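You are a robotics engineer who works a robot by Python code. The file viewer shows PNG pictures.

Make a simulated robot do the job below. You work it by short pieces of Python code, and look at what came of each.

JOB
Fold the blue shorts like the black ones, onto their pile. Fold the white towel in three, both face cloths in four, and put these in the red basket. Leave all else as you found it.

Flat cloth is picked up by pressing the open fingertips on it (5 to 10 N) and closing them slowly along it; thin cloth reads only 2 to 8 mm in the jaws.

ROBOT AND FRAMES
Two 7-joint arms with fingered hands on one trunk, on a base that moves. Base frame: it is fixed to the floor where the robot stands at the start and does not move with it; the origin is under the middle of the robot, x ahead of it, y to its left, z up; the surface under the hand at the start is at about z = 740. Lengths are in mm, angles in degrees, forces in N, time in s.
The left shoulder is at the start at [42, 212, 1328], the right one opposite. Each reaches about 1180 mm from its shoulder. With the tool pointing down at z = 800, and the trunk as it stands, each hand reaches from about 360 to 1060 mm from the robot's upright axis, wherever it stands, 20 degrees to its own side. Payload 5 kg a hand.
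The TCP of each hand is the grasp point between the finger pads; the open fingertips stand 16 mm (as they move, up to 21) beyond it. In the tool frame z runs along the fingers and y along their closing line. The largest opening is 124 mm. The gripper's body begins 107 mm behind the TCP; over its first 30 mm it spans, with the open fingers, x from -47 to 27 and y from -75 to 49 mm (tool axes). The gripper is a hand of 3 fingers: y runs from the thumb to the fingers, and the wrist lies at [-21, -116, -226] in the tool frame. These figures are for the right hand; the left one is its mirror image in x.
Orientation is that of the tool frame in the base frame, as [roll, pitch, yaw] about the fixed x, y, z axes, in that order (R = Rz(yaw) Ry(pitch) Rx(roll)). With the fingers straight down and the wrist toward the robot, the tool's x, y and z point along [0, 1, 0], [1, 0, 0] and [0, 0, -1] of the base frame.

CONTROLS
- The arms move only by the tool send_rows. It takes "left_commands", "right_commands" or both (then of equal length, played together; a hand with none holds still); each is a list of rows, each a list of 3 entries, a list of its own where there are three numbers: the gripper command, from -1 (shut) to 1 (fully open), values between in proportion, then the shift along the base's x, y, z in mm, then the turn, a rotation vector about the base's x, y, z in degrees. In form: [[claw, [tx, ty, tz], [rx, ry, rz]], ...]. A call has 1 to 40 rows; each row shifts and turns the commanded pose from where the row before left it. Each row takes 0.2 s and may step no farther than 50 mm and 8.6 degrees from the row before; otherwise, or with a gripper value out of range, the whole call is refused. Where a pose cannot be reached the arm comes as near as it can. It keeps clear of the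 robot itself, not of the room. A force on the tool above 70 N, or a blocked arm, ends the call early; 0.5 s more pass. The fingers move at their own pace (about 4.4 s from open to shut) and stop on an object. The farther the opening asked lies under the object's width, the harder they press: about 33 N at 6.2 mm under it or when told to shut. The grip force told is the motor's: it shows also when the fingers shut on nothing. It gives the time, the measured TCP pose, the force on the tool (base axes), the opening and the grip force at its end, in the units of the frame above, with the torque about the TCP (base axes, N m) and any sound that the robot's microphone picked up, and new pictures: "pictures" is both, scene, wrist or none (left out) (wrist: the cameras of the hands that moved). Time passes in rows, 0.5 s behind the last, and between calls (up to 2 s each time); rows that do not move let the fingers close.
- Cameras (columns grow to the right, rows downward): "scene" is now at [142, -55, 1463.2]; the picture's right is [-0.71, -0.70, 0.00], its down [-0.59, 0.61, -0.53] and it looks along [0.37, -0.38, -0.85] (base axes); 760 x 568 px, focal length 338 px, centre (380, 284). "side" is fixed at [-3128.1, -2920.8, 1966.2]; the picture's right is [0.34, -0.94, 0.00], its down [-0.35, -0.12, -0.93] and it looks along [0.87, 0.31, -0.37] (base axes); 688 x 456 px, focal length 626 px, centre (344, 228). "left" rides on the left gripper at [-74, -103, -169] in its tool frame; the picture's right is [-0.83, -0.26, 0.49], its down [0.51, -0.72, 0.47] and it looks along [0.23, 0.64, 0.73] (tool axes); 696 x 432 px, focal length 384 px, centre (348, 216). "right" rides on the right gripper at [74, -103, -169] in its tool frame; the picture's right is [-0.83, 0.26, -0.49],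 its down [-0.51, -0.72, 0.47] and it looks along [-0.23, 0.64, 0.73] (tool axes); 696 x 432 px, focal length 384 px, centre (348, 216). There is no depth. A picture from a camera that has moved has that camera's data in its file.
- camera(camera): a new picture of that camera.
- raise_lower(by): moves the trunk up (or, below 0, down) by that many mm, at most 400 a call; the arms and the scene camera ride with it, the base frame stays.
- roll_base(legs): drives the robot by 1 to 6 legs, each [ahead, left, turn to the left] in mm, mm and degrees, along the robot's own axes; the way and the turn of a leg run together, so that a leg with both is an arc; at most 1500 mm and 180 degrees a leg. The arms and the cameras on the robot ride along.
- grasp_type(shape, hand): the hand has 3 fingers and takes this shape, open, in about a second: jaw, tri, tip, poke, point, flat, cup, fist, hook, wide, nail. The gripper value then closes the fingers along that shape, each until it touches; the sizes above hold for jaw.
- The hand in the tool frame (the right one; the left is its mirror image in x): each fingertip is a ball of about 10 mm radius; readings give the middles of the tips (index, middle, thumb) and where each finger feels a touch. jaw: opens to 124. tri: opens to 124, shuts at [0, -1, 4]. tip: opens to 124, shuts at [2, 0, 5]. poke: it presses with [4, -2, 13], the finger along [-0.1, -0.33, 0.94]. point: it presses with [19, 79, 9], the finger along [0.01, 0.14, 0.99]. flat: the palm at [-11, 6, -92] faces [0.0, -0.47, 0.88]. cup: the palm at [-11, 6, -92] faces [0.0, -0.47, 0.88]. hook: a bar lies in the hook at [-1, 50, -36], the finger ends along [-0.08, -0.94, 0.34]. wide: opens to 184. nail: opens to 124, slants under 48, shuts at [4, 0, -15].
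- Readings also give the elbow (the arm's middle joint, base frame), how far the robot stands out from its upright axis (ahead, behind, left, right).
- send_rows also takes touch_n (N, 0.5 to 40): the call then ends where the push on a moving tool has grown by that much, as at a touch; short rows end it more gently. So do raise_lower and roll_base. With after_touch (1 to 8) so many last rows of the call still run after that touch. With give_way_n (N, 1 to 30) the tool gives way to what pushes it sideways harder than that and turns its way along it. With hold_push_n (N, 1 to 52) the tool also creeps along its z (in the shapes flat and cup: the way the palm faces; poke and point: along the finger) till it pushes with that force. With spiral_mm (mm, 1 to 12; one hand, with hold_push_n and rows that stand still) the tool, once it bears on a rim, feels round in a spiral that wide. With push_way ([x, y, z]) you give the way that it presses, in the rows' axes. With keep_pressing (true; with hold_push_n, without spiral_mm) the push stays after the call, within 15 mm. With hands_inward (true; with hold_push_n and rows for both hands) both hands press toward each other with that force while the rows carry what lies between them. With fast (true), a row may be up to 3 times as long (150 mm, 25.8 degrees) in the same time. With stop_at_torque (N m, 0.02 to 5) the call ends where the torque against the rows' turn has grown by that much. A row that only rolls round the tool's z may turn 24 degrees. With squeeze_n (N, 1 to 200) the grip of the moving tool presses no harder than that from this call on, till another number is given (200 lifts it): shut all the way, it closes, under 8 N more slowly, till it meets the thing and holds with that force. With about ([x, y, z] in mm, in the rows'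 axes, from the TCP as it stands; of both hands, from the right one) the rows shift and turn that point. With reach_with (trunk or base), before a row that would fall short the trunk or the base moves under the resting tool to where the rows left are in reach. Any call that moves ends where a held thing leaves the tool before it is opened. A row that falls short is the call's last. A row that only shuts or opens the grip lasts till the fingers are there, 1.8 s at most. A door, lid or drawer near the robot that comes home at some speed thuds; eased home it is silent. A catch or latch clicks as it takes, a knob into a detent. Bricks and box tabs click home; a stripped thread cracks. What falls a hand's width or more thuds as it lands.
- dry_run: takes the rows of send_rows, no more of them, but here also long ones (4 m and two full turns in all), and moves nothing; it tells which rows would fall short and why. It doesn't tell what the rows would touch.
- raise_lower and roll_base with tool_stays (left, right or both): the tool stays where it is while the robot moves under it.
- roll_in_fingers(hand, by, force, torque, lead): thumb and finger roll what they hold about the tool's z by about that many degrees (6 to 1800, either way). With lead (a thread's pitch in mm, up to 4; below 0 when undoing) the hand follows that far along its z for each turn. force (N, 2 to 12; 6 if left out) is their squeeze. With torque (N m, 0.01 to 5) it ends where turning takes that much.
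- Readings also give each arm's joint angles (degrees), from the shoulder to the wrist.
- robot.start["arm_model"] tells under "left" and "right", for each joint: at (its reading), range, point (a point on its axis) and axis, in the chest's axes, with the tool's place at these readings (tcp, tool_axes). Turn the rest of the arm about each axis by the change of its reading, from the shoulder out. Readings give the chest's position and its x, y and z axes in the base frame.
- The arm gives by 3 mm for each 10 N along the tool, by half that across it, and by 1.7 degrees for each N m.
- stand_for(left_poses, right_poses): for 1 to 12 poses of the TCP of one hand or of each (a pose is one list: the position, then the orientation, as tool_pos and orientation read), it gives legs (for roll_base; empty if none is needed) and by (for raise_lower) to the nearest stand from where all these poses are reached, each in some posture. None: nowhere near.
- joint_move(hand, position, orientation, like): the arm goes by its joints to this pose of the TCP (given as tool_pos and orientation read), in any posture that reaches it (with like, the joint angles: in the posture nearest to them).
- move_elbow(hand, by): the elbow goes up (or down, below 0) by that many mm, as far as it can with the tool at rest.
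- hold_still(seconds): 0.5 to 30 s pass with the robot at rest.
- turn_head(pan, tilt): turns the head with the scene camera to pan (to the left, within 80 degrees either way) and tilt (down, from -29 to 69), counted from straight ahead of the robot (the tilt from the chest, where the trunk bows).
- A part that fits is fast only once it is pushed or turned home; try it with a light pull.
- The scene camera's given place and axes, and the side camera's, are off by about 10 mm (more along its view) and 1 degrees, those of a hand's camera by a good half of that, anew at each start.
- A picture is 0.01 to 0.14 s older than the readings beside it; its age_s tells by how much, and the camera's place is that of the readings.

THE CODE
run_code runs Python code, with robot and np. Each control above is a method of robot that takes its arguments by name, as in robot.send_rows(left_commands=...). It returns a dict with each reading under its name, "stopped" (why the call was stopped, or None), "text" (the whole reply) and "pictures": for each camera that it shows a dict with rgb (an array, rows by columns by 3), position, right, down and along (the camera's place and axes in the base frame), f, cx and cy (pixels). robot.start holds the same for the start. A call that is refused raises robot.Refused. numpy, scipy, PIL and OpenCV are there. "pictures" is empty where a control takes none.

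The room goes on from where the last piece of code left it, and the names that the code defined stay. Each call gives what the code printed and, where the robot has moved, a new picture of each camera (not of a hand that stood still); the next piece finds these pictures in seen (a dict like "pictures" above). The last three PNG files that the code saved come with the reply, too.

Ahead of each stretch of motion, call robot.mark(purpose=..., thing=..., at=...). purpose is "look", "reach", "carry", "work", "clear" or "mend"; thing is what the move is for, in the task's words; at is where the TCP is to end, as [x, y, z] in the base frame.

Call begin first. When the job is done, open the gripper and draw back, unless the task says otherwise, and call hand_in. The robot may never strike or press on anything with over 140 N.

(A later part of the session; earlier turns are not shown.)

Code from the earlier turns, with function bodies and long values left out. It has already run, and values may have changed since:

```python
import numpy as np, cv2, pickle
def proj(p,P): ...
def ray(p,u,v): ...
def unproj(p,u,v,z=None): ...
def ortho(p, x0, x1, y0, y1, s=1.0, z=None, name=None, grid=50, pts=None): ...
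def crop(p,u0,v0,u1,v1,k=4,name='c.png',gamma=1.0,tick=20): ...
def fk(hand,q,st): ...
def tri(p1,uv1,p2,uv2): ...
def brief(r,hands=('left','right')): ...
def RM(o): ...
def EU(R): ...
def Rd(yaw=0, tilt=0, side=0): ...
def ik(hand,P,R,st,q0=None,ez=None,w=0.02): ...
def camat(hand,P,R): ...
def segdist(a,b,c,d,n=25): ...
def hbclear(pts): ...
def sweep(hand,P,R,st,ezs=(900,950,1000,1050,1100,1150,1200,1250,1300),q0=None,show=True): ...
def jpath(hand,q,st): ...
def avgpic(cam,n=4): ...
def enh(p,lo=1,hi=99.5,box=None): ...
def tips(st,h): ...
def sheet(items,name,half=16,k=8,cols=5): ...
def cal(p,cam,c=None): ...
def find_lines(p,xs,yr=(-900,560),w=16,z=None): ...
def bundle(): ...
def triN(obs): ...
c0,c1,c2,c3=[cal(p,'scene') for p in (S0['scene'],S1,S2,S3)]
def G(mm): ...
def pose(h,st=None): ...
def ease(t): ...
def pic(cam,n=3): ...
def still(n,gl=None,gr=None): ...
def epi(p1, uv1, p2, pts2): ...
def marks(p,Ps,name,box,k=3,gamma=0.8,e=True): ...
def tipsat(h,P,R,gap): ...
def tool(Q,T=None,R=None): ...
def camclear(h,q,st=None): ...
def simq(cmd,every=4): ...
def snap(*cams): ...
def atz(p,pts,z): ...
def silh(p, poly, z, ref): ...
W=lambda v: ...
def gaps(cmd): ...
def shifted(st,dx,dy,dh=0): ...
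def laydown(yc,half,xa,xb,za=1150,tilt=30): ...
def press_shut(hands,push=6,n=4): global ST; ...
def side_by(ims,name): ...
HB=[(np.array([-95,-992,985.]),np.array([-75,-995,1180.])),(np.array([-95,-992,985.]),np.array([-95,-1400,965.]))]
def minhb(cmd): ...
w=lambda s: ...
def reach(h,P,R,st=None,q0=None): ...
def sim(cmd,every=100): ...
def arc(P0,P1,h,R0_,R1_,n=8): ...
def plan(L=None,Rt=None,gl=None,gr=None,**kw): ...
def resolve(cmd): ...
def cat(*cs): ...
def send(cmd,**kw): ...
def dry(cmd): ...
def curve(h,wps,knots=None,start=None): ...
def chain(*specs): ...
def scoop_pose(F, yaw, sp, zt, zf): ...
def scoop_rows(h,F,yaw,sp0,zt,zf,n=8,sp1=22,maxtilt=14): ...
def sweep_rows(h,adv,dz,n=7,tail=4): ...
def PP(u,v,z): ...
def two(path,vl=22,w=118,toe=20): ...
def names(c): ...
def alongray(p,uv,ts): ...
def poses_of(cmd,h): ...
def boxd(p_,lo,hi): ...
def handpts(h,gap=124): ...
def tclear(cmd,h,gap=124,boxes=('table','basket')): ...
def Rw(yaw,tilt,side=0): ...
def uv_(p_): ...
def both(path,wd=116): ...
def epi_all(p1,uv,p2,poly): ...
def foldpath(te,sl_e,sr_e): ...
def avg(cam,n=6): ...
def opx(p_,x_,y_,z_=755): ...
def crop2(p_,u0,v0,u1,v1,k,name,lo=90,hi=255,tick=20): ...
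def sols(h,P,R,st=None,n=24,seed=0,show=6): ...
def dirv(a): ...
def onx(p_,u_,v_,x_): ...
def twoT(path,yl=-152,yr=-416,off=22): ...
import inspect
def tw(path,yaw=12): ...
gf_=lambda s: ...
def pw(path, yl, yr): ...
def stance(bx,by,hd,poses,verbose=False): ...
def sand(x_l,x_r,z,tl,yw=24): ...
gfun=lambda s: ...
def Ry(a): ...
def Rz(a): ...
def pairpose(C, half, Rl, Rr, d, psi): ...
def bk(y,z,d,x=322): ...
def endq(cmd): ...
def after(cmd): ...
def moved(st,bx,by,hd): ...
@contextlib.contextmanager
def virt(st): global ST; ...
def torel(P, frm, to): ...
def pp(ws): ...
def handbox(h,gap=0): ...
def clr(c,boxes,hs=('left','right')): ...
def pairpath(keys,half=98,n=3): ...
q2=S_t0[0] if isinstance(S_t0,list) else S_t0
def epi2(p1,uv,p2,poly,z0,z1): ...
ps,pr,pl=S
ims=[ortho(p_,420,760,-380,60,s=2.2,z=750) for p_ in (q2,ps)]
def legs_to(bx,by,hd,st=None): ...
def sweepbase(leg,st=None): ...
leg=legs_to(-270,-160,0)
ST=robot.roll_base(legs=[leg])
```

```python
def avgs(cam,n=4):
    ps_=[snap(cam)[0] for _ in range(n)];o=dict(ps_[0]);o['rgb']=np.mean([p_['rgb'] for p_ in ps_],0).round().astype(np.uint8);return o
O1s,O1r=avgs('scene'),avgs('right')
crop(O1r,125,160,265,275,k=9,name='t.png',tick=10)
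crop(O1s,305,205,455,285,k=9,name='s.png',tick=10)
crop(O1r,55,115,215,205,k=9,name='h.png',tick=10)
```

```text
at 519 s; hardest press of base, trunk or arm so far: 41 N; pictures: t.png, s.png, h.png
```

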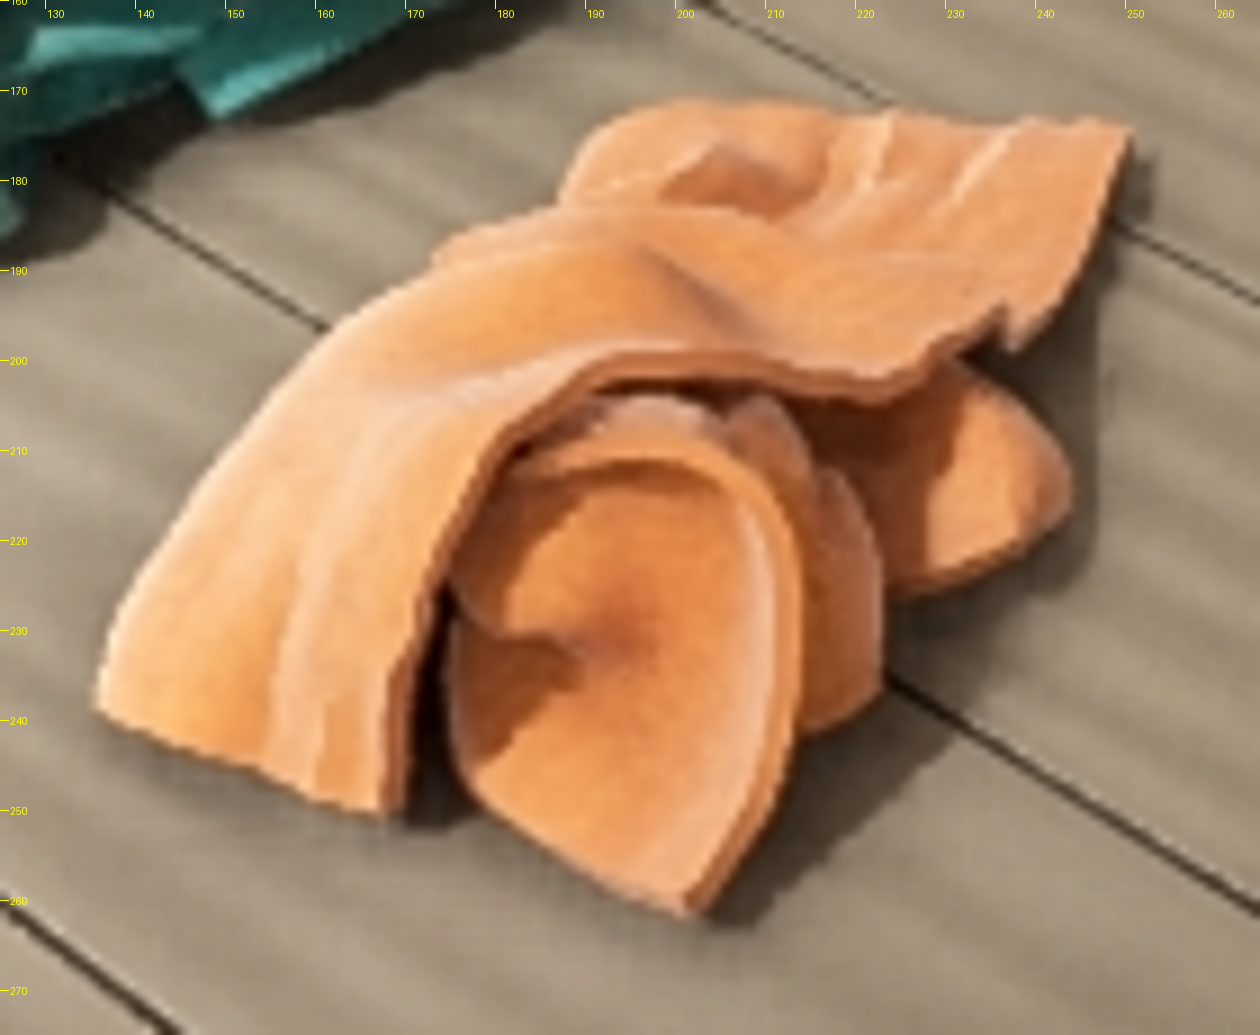

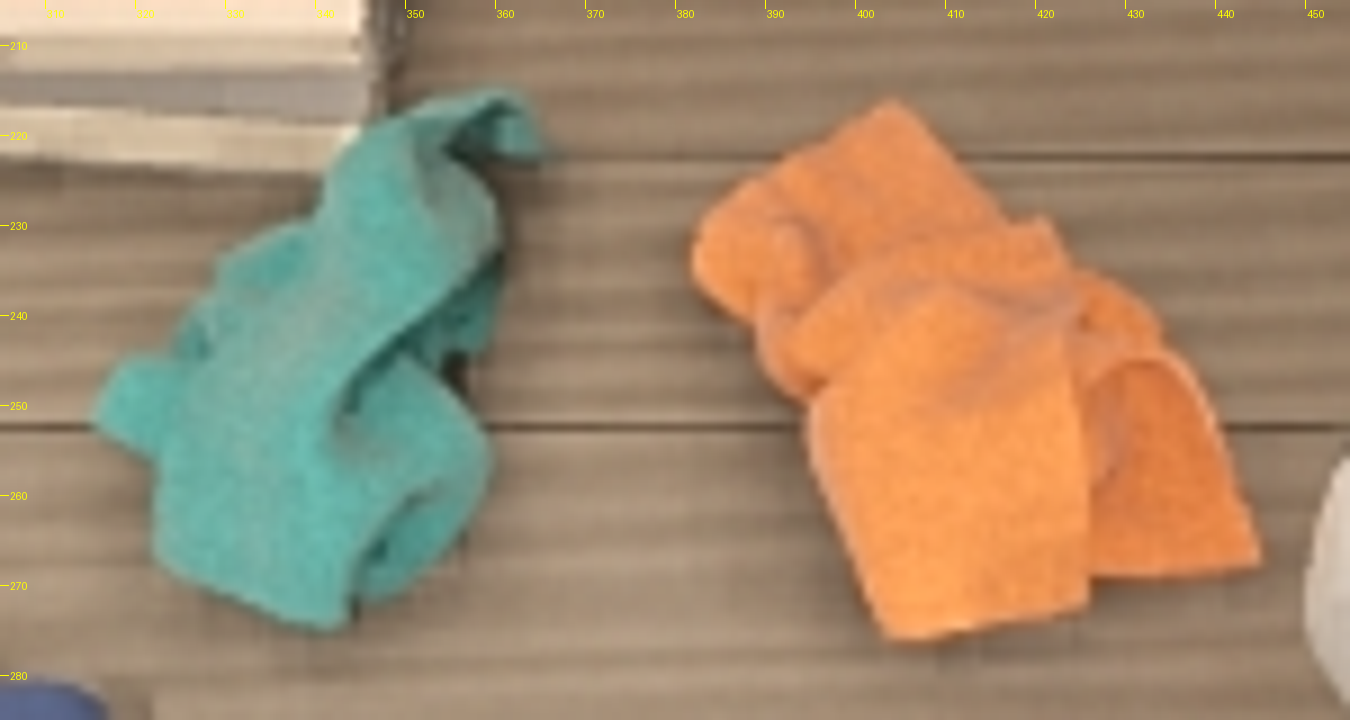

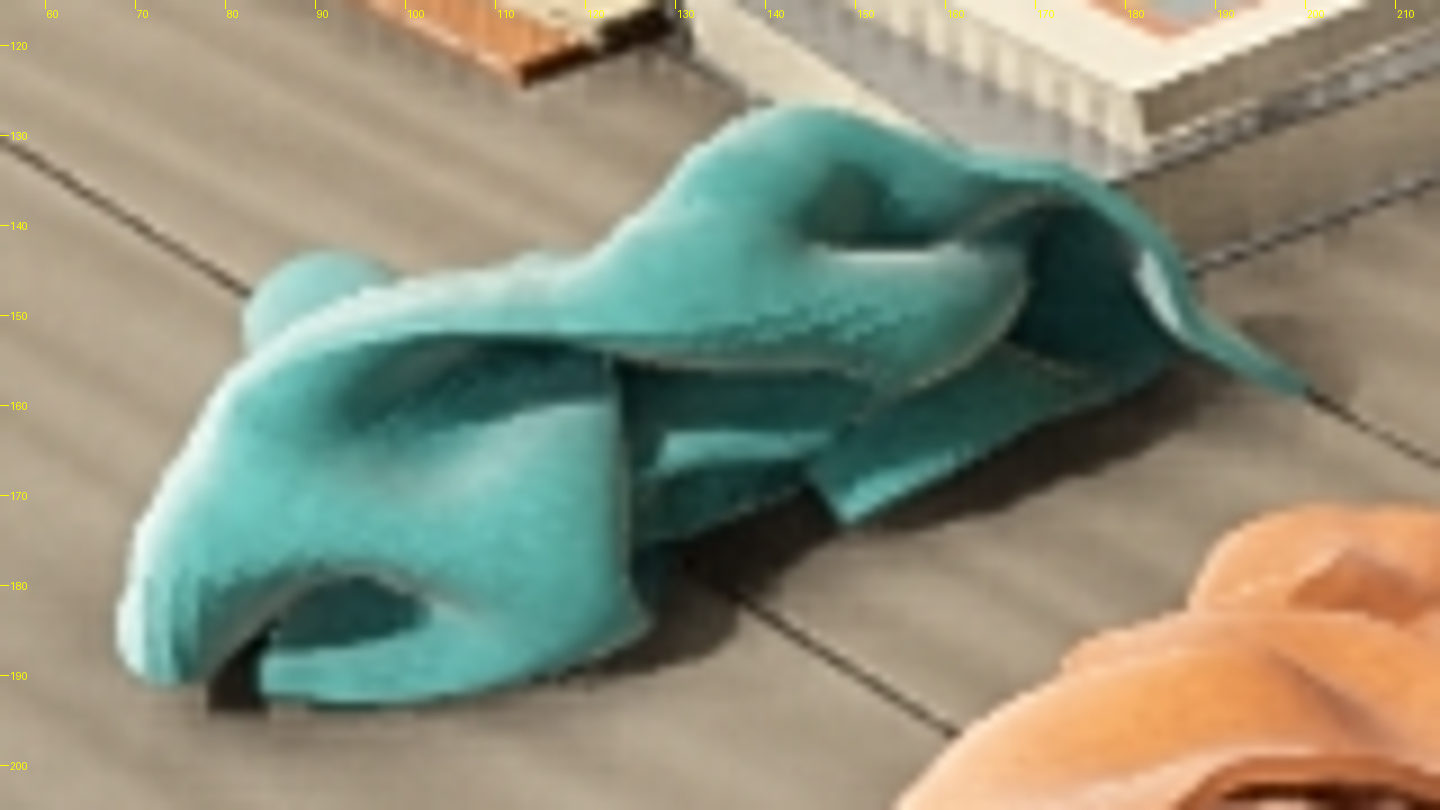

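```python
c=plan(L=[((300,-240,980),Rw(10,12,-18)),((420,-150,880),Rw(-35,12,0))],Rt=[((420,-520,950),Rw(45,10,14)),((455,-380,835),Rw(42,8,0))],gl=G(45),gr=G(45),v=40)
robot.mark(purpose="reach",thing="orange face cloth",at=[455,-380,835])
ok=sim(c);clr(c,('pile','table'))
if ok: send(c)
O2s,O2r,O2l=avgs('scene'),avgs('right'),avgs('left')
crop(O2r,170,20,400,250,k=5,name='t.png',tick=20)
crop(O2l,340,40,580,280,k=5,name='h.png',tick=20)
```

```text
left 12 [ 420. -150.  880.] [ 59.  38. -59. 109.  32. -54.  30.] elb [  49.  321. 1037.]
   right 12 [ 455. -380.  835.] [ 61.  53. -60.  97.  68. -39.  -7.] elb [  -5. -735. 1108.]
  rows 13 {'err': 0, 'hb': 177, 'arms': 157, 'cam': 57, 'low': 104}
  left [254, 250, 242, 228, 206, 187, 166, 142, 118, 96, 80, 71, 69] (69, 'pile', (0, -32, 3))
  right [254, 249, 240, 227, 212, 196, 179, 159, 137, 114, 95, 83, 79] (79, 'table', (0, -32, 3))
t 522.5 stopped: None | base [-271.0, -161.4, -0.2] chest [-247.0, -157.6, 1332.0]
  left pos [419.9, -149.3, 880.6] ori [168.1, 0.0, 55.2] F [-0.3, -0.2, 0.1] gap 44.4 gf 0.1 elb [48.1, 320.0, 1036.1] q [58.3, 37.6, -59.0, 109.4, 31.4, -53.9, 29.7]
  right pos [455.4, -379.7, 835.2] ori [171.9, -0.2, 132.1] F [-0.1, 0.2, 0.1] gap 40.0 gf 0.0 elb [-4.0, -735.0, 1111.0] q [61.0, 53.2, -60.6, 96.4, 68.4, -38.2, -7.4]
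  > left joints allow a turn about the tool's z of: [210.0, -130.0]
  > right joints allow a turn about the tool's z of: [120.0, -170.0]
  > hardest press of base, trunk or arm so far: 41 N
  > stops so far: 1
at 522 s; hardest press of base, trunk or arm so far: 41 N; pictures: scene, right, left, side, t.png, h.png
```

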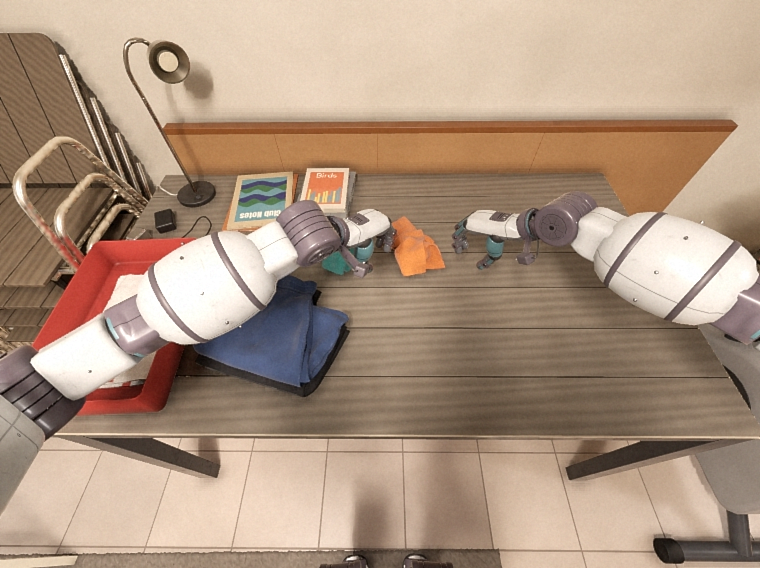

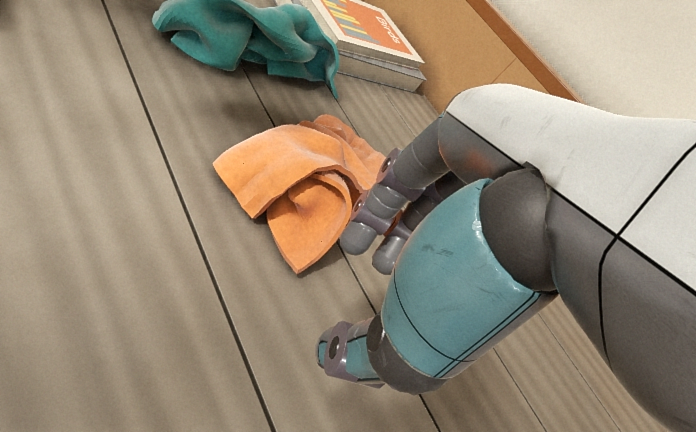

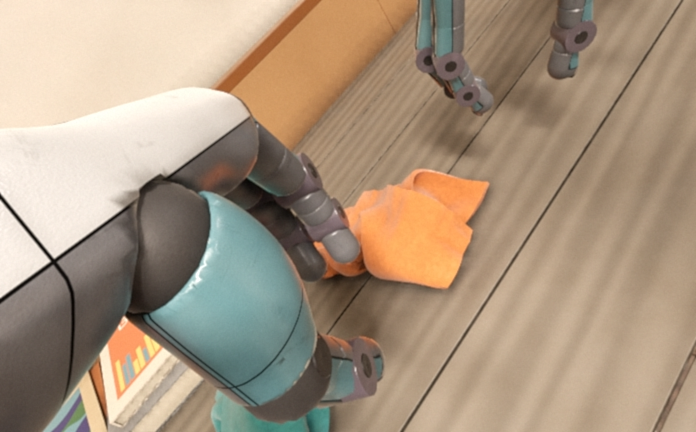

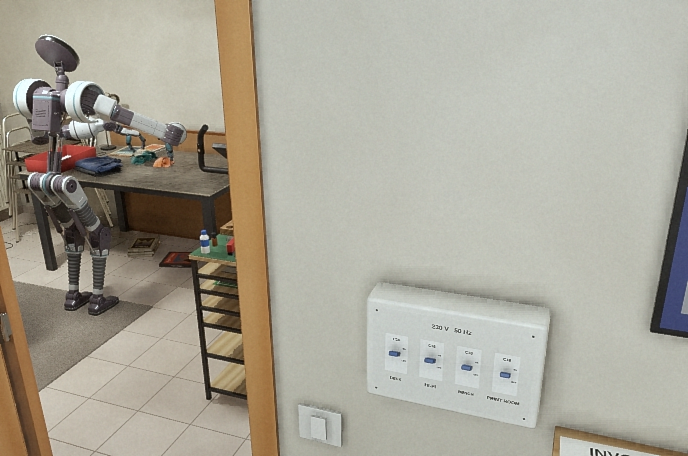

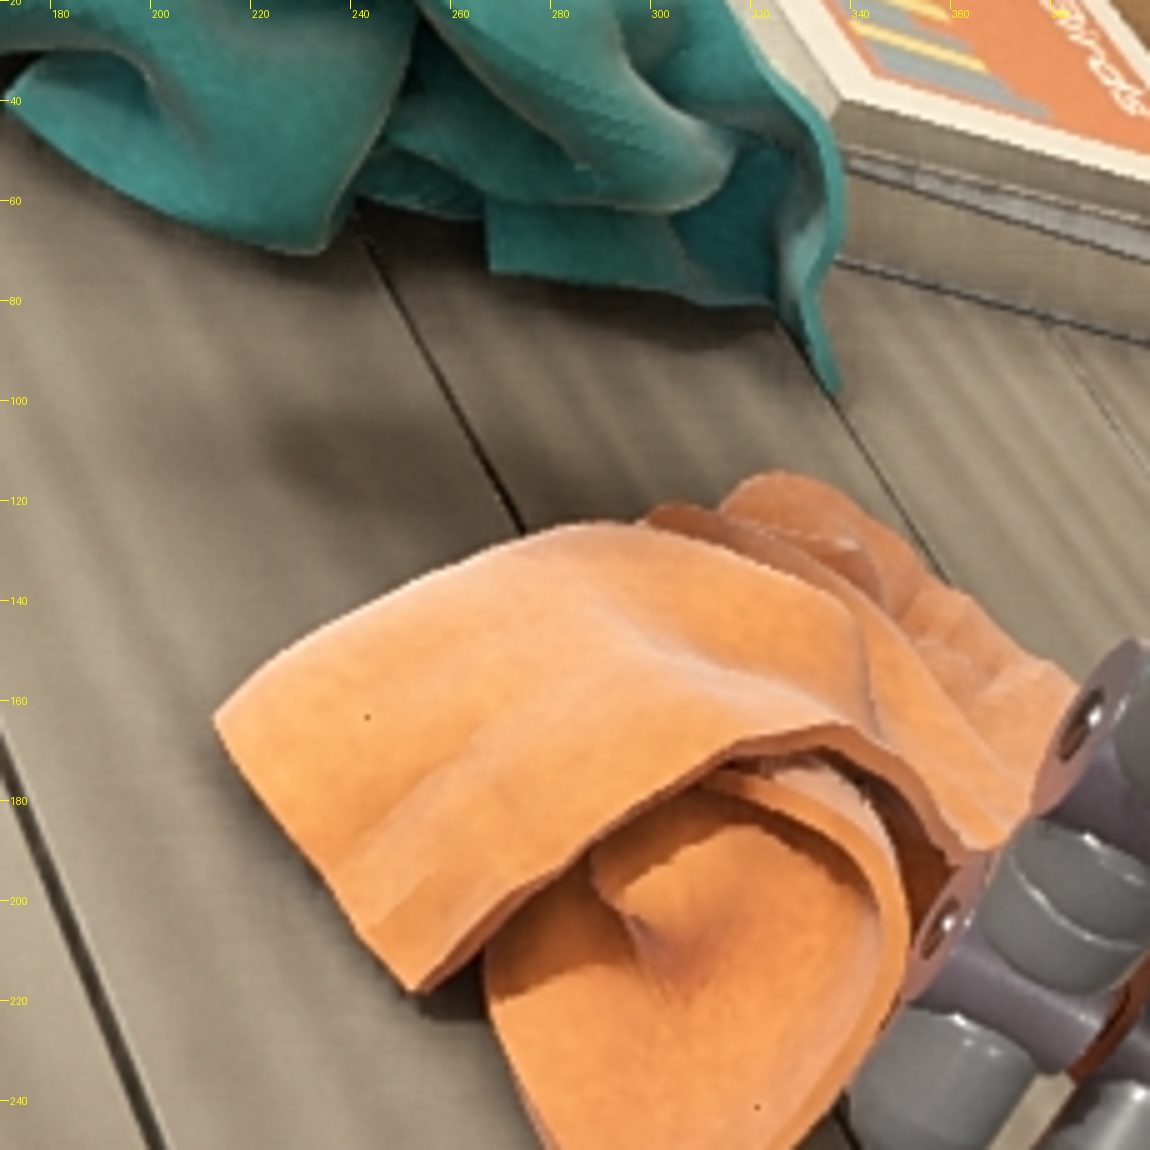

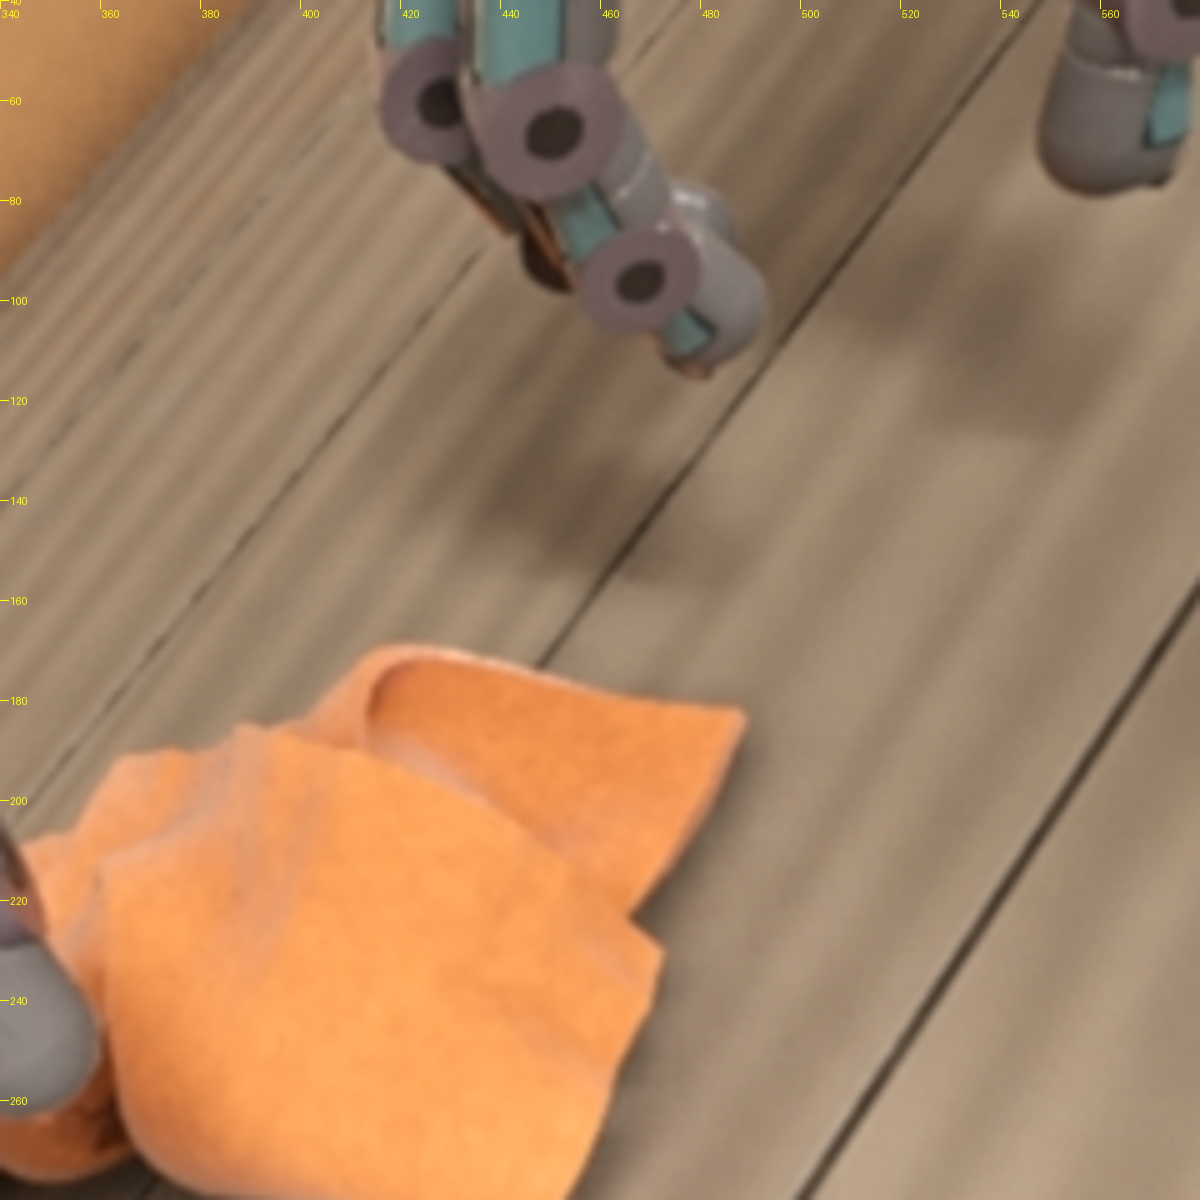

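```python
crop(O2r,230,150,380,290,k=8,name='t.png',tick=10)
print('P4',triN([(O2r,(296.5,273.5)),(O2l,(489,182.5)),(O1r,(202,262)),(O1s,(445,268))]))
print('P1',triN([(O2r,(253,218.5)),(O2l,(472.5,230)),(O1r,(168,250.5)),(O1s,(425.5,272))]))
print('P3',triN([(O2r,(212.5,163)),(O2l,(448,289)),(O1r,(136,239)),(O1s,(403.5,276))]))
print('P2',triN([(O1r,(236,194.5)),(O1s,(421,229)),(c1,proj(c1,(637,-289,750))[0])]))
print('P5',triN([(O1r,(250.5,175)),(O1s,(404,216))]))
eL=[(489,182.5),(462,179),(440,173),(424,170),(415,174),(412,185)]
for uv in [(315,260),(332,244),(346,223),(349,205),(342,189),(325,178),(310,176)]: print('edge a',uv,epi2(O2r,uv,O2l,eL,735,820))
eL2=[(489,182.5),(480,203),(466,223)]
for uv in [(286,260),(277,246),(270,230)]: print('edge b',uv,epi2(O2r,uv,O2l,eL2,735,820))
e1=[(168,250.5),(169,235),(174,222),(180,210),(190,201),(207,200),(222,203),(236,194.5)]
E=[epi2(O2r,uv,O1r,e1,735,820) for uv in [(253,218),(272,201),(290,186),(315,170),(335,166),(350,177),(361,192)]];print(E)
```

```text
P4 (array([ 482.4, -333.4,  754.6]), [[0.3, 0.1], [-2.0, -0.1], [-1.4, 2.3], [0.1, -0.7]])
P1 (array([ 469. , -279.1,  754.2]), [[-0.4, -0.6], [-2.6, -1.2], [-0.9, 2.3], [0.0, -0.3]])
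P3 (array([ 459.1, -219.5,  750.6]), [[-1.1, -0.0], [-2.7, -1.6], [-0.6, 1.5], [-0.0, -0.2]])
P2 (array([ 612.7, -276.2,  776.8]), [[1.2, -0.3], [-0.5, -1.3], [-0.4, 2.3]])
P5 (array([ 685.5, -233.8,  757.9]), [[-0.3, 0.7], [0.0, -0.5]])
edge a (315, 260) ([500.0, -329.0, 760.0], np.float64(0.0))
edge a (332, 244) ([515.0, -323.0, 770.0], np.float64(0.2))
edge a (346, 223) ([527.0, -314.0, 784.0], np.float64(0.2))
edge a (349, 205) ([533.0, -302.0, 791.0], np.float64(0.0))
edge a (342, 189) ([521.0, -294.0, 804.0], np.float64(1.8))
edge a (325, 178) ([498.0, -290.0, 815.0], np.float64(0.3))
edge a (310, 176) ([484.0, -289.0, 817.0], np.float64(0.2))
edge b (286, 260) ([473.0, -324.0, 763.0], np.float64(0.0))
edge b (277, 246) ([467.0, -314.0, 768.0], np.float64(0.0))
edge b (270, 230) ([455.0, -309.0, 787.0], np.float64(0.1))
[([470.0, -278.0, 753.0], np.float64(2.3)), ([476.0, -280.0, 776.0], np.float64(0.0)), ([487.0, -277.0, 790.0], np.float64(0.0)), ([502.0, -276.0, 806.0], np.float64(0.1)), ([511.0, -282.0, 818.0], np.float64(0.0)), ([615.0, -239.0, 742.0], np.float64(0.0)), ([575.0, -282.0, 776.0], np.float64(3.9))]
at 522 s; hardest press of base, trunk or arm so far: 41 N; pictures: t.png
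```

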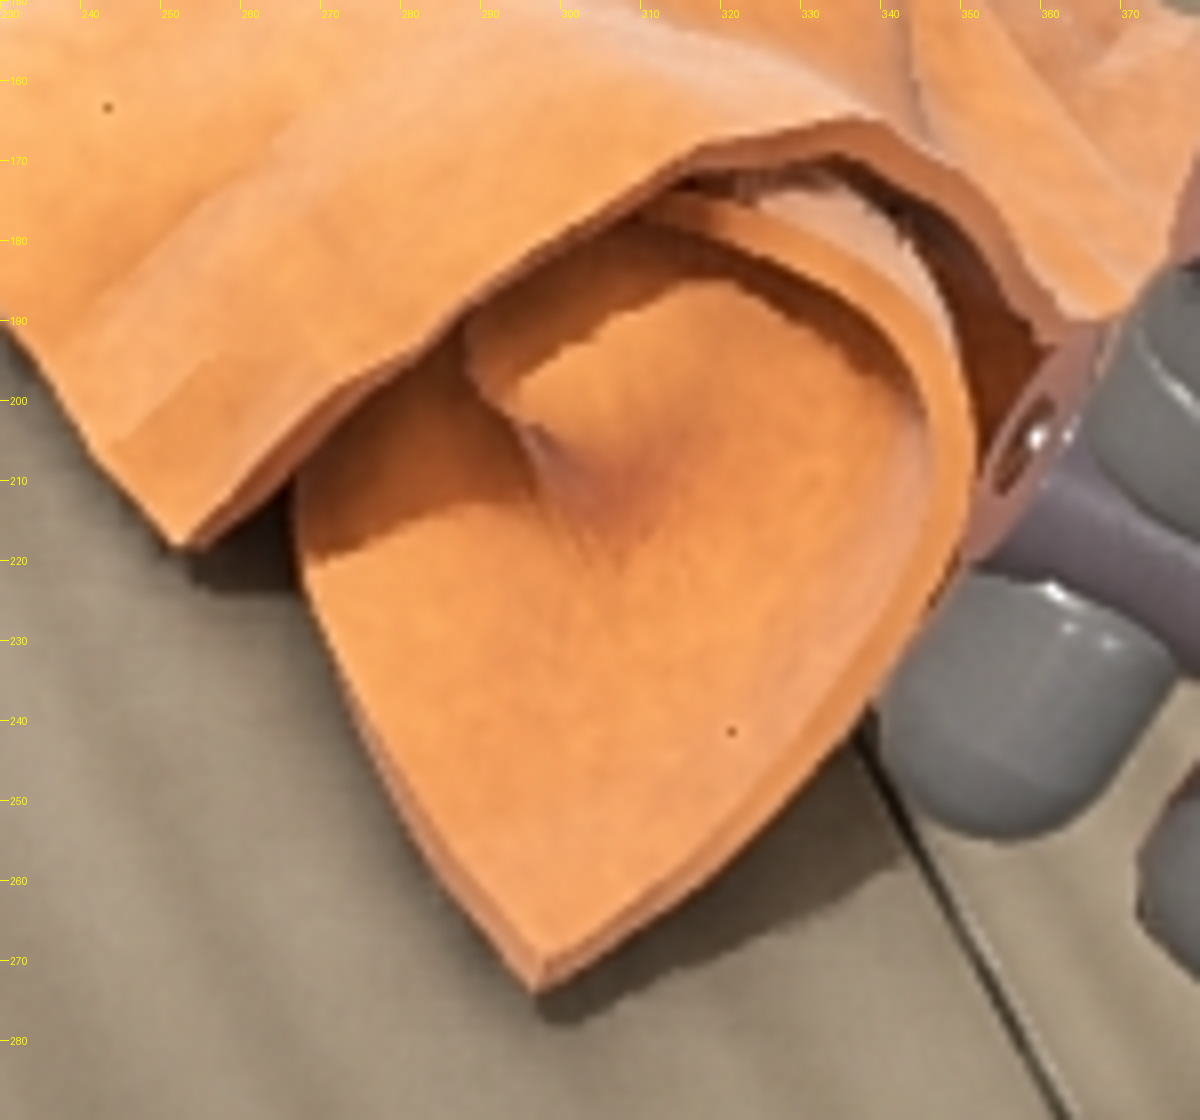

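```python
P4=np.array([483.,-333.]);d_=dirv(47)[:2];T=P4+13*d_;Rg4=Rw(47,6,0)
robot.mark(purpose="reach",thing="orange face cloth",at=[*T.round().tolist(),760])
c=plan(Rt=[((*(T-26*d_),800),Rg4),((*(T-9*d_),772),Rg4),((*T,761),Rg4)],gr=G(37),v=16)
if sim(c): send(c)
pr=snap('right')[0];a=crop(pr,230,130,430,350,k=4,name='t.png',tick=20)
press_shut(['right'],6)
S=snap('scene','right','left');ps,pr,pl=S
b=crop(pr,230,130,430,350,k=4,name='t.png',tick=20);side_by([a,b],'t.png')
crop(pl,380,60,580,300,k=4,name='h.png',tick=20)
```

```text
right 8 [ 492. -323.  761.] [ 63.  42. -64.  83.  71. -38. -18.] elb [  46. -668. 1070.]
  rows 9 {'err': 0, 'hb': 273, 'arms': 132, 'cam': 67, 'low': 177}
t 524.5 stopped: None | base [-271.0, -161.4, -0.2] chest [-246.8, -157.6, 1332.0]
  right pos [491.0, -323.0, 760.4] ori [174.2, 0.3, 137.1] F [-0.2, 0.1, 0.5] gap 36.6 gf 0.0 elb [44.9, -668.1, 1068.1] q [62.2, 42.1, -63.4, 83.5, 70.2, -38.3, -17.4]
  > right joints allow a turn about the tool's z of: [160.0, -150.0]
  > hardest press of base, trunk or arm so far: 41 N
  > stops so far: 1
t 528.1 stopped: None | base [-271.0, -161.4, -0.2] chest [-247.4, -157.6, 1332.0]
  right pos [492.5, -323.2, 758.4] ori [174.0, 0.4, 137.0] F [-1.1, -0.3, 5.5] gap 0.0 gf 33.9 elb [45.0, -666.0, 1067.0] q [62.0, 41.8, -63.3, 83.0, 70.4, -38.0, -18.0]
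  > right joints allow a turn about the tool's z of: [150.0, -150.0]
  > hardest press of base, trunk or arm so far: 41 N
  > stops so far: 1
  tips [[10.0, 3.0, 4.6], [-16.6, -2.5, 2.8], [-1.6, -5.2, 2.3]]
at 528 s; hardest press of base, trunk or arm so far: 41 N; pictures: scene, right, side, t.png, h.png
```

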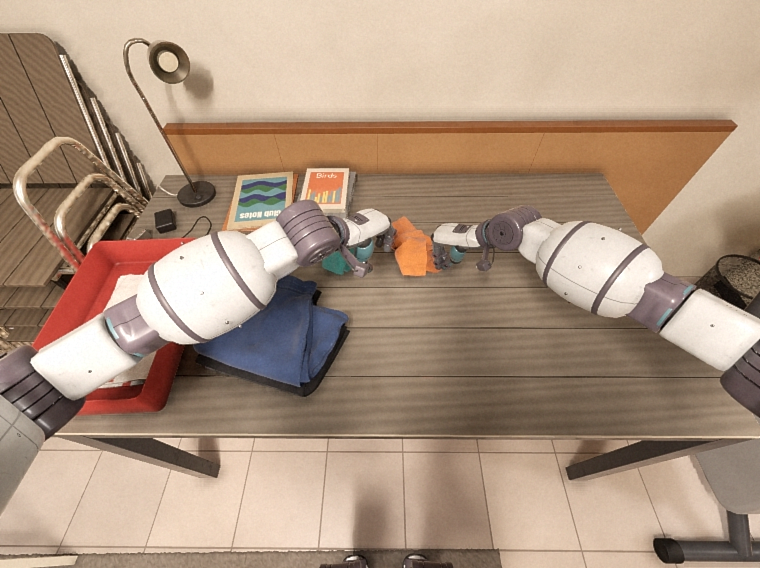

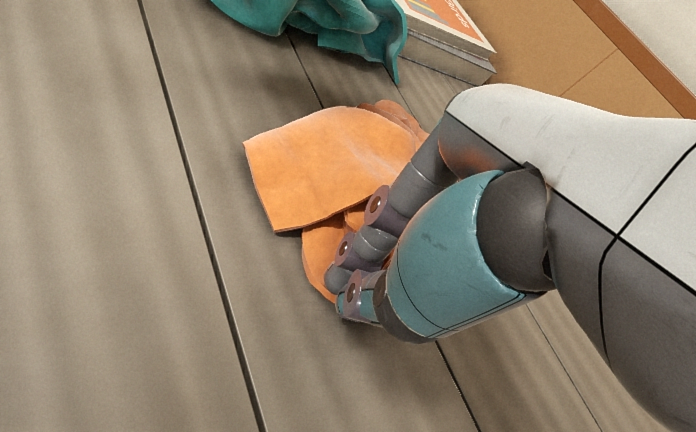

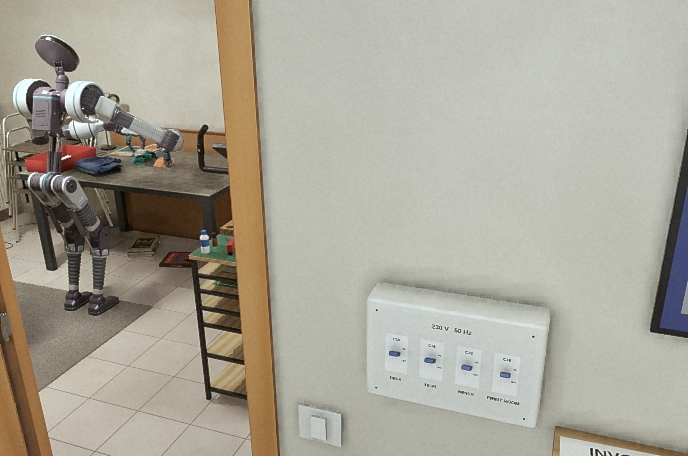

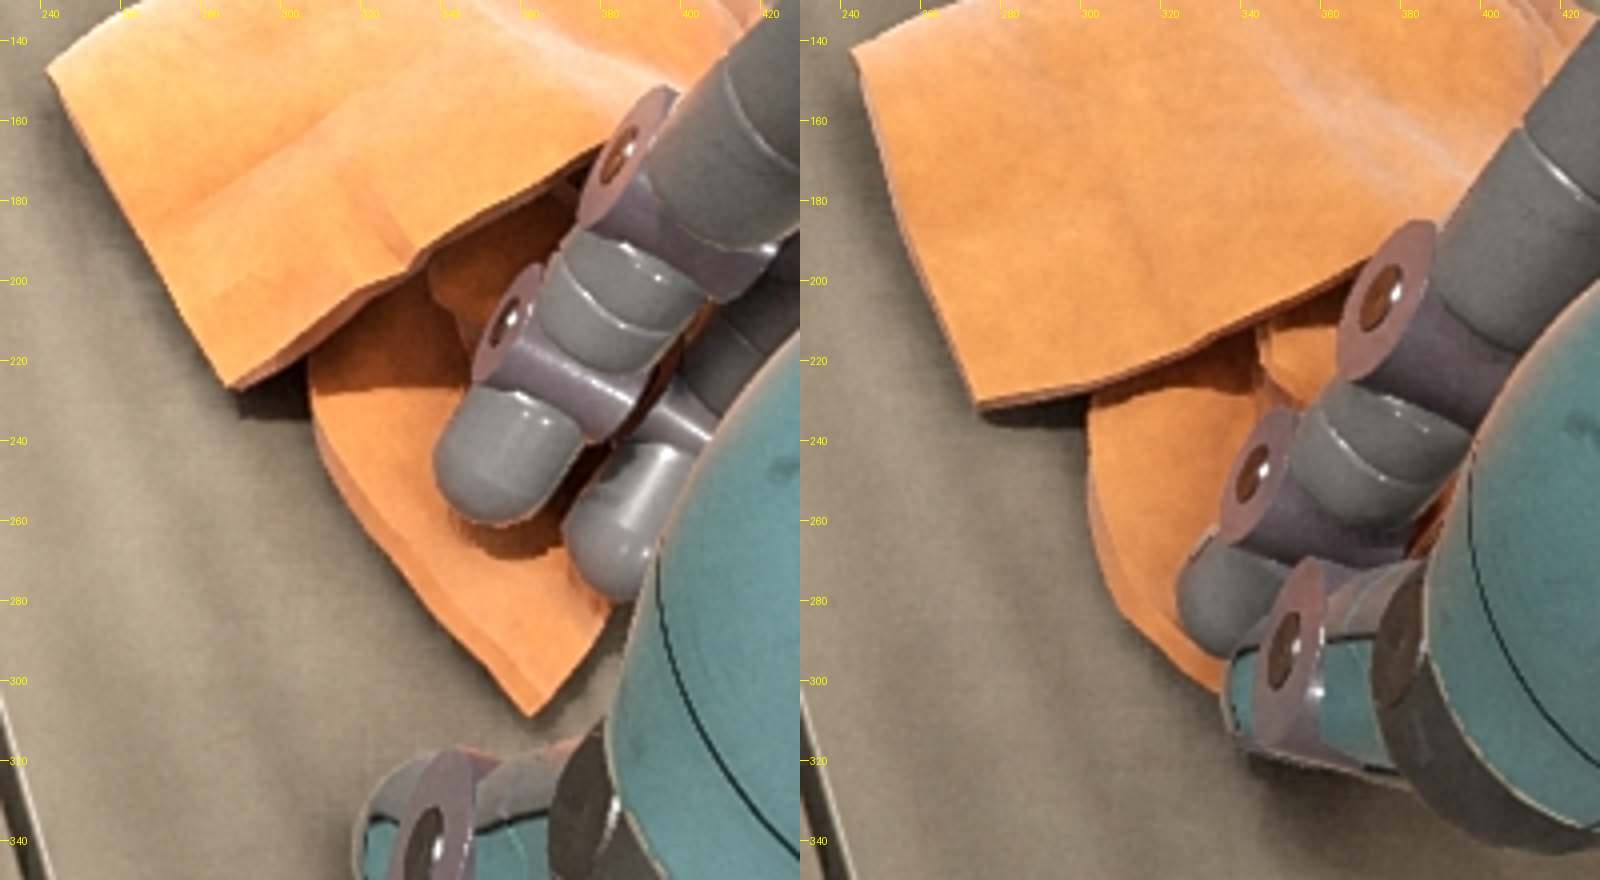

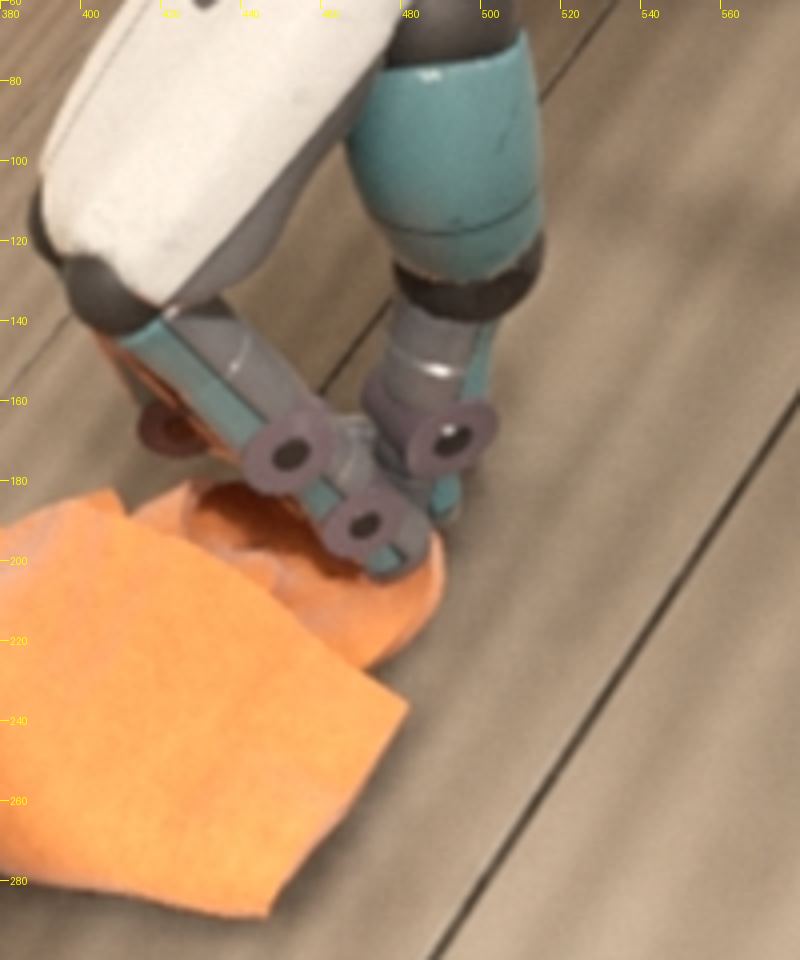

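```python
robot.mark(purpose="work",thing="orange face cloth",at=[455,-390,870])
c=plan(Rt=[((487,-330,790),Rw(45,6,2)),((455,-390,870),Rw(30,10,12))],v=20,tail=2)
if sim(c): send(c)
print(ST['right_fingertips'])
S=snap('scene','right','left');ps,pr,pl=S
crop(ps,370,190,500,300,k=9,name='s.png',tick=10)
```

```text
right 11 [ 455. -390.  870.] [ 59.  55. -56.  97.  74. -38.   2.] elb [ -22. -748. 1116.]
  rows 12 {'err': 0, 'hb': 254, 'arms': 131, 'cam': 67, 'low': 178}
t 531.0 stopped: None | base [-271.0, -161.4, -0.2] chest [-246.7, -157.6, 1331.8]
  right pos [454.5, -389.9, 867.1] ori [170.1, -11.9, 122.2] F [-0.3, 0.3, -0.2] gap 0.0 gf 3.0 elb [-21.0, -747.0, 1115.1] q [58.8, 55.3, -55.7, 97.3, 73.9, -37.6, 2.2]
  > right joints allow a turn about the tool's z of: [160.0, -170.0]
  > hardest press of base, trunk or arm so far: 41 N
  > stops so far: 1
[[10.1, 3.2, 5.4], [-15.7, 4.8, 5.4], [-3.4, -9.6, 3.3]]
at 532 s; hardest press of base, trunk or arm so far: 41 N; pictures: scene, right, side, s.png
```

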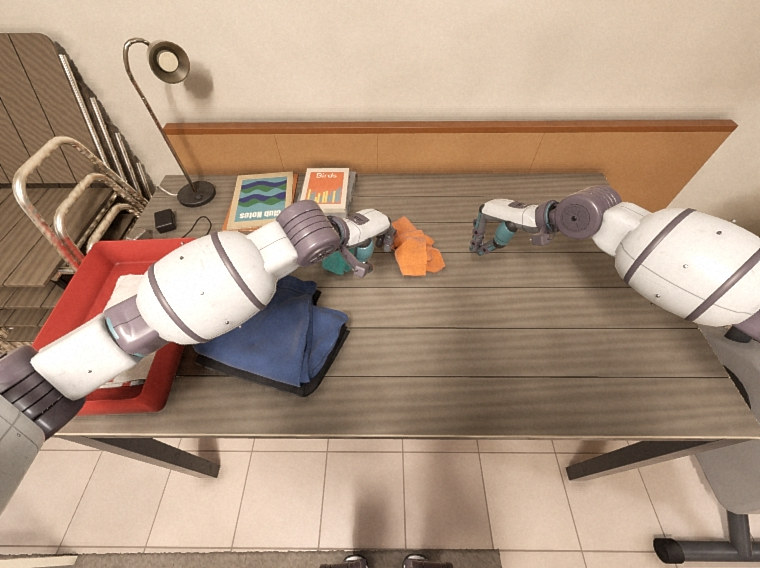

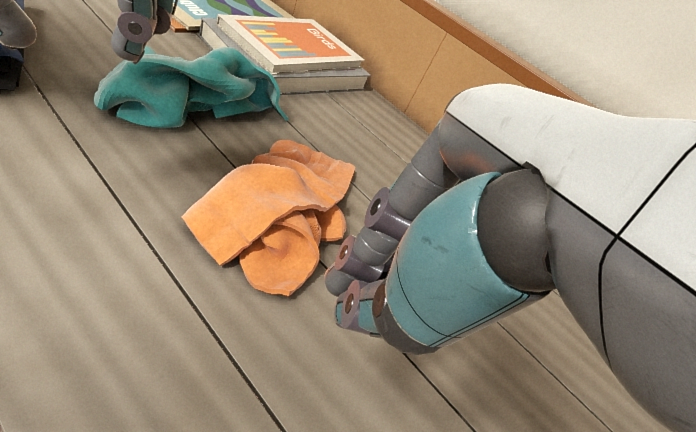

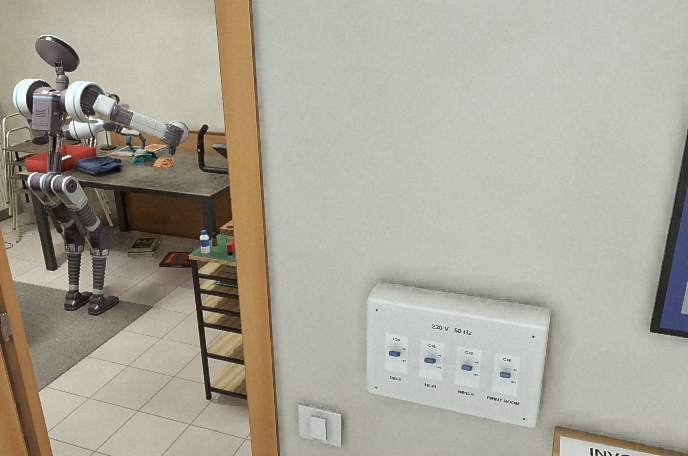

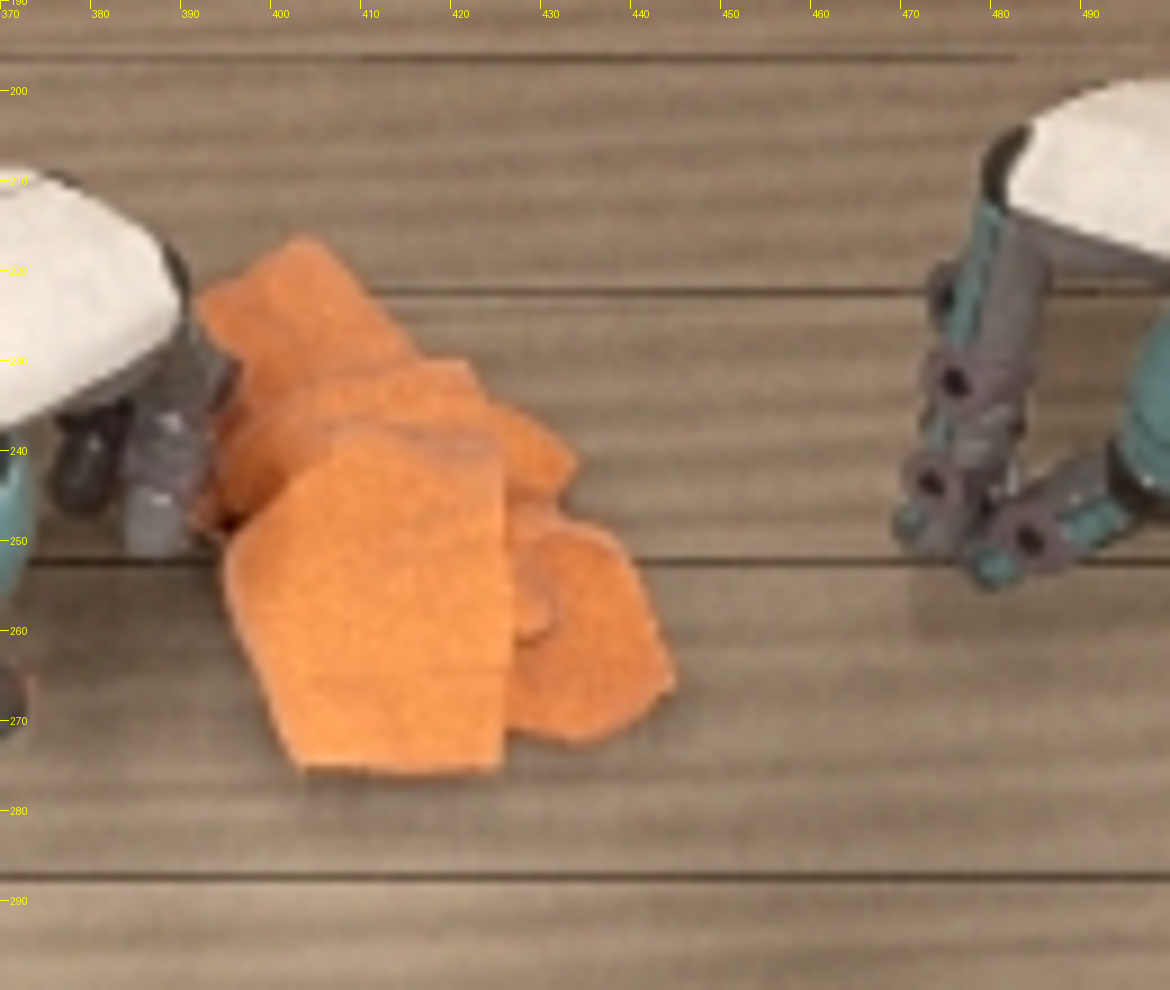

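```python
O3s,O3r,O3l=avgs('scene'),avgs('right'),avgs('left')
a=crop(O3r,200,180,360,310,k=7,name='t.png',tick=10)
b=crop(O3l,400,150,520,300,k=7,name='h.png',tick=10)
```

```text
at 535 s; hardest press of base, trunk or arm so far: 41 N; pictures: t.png, h.png
```

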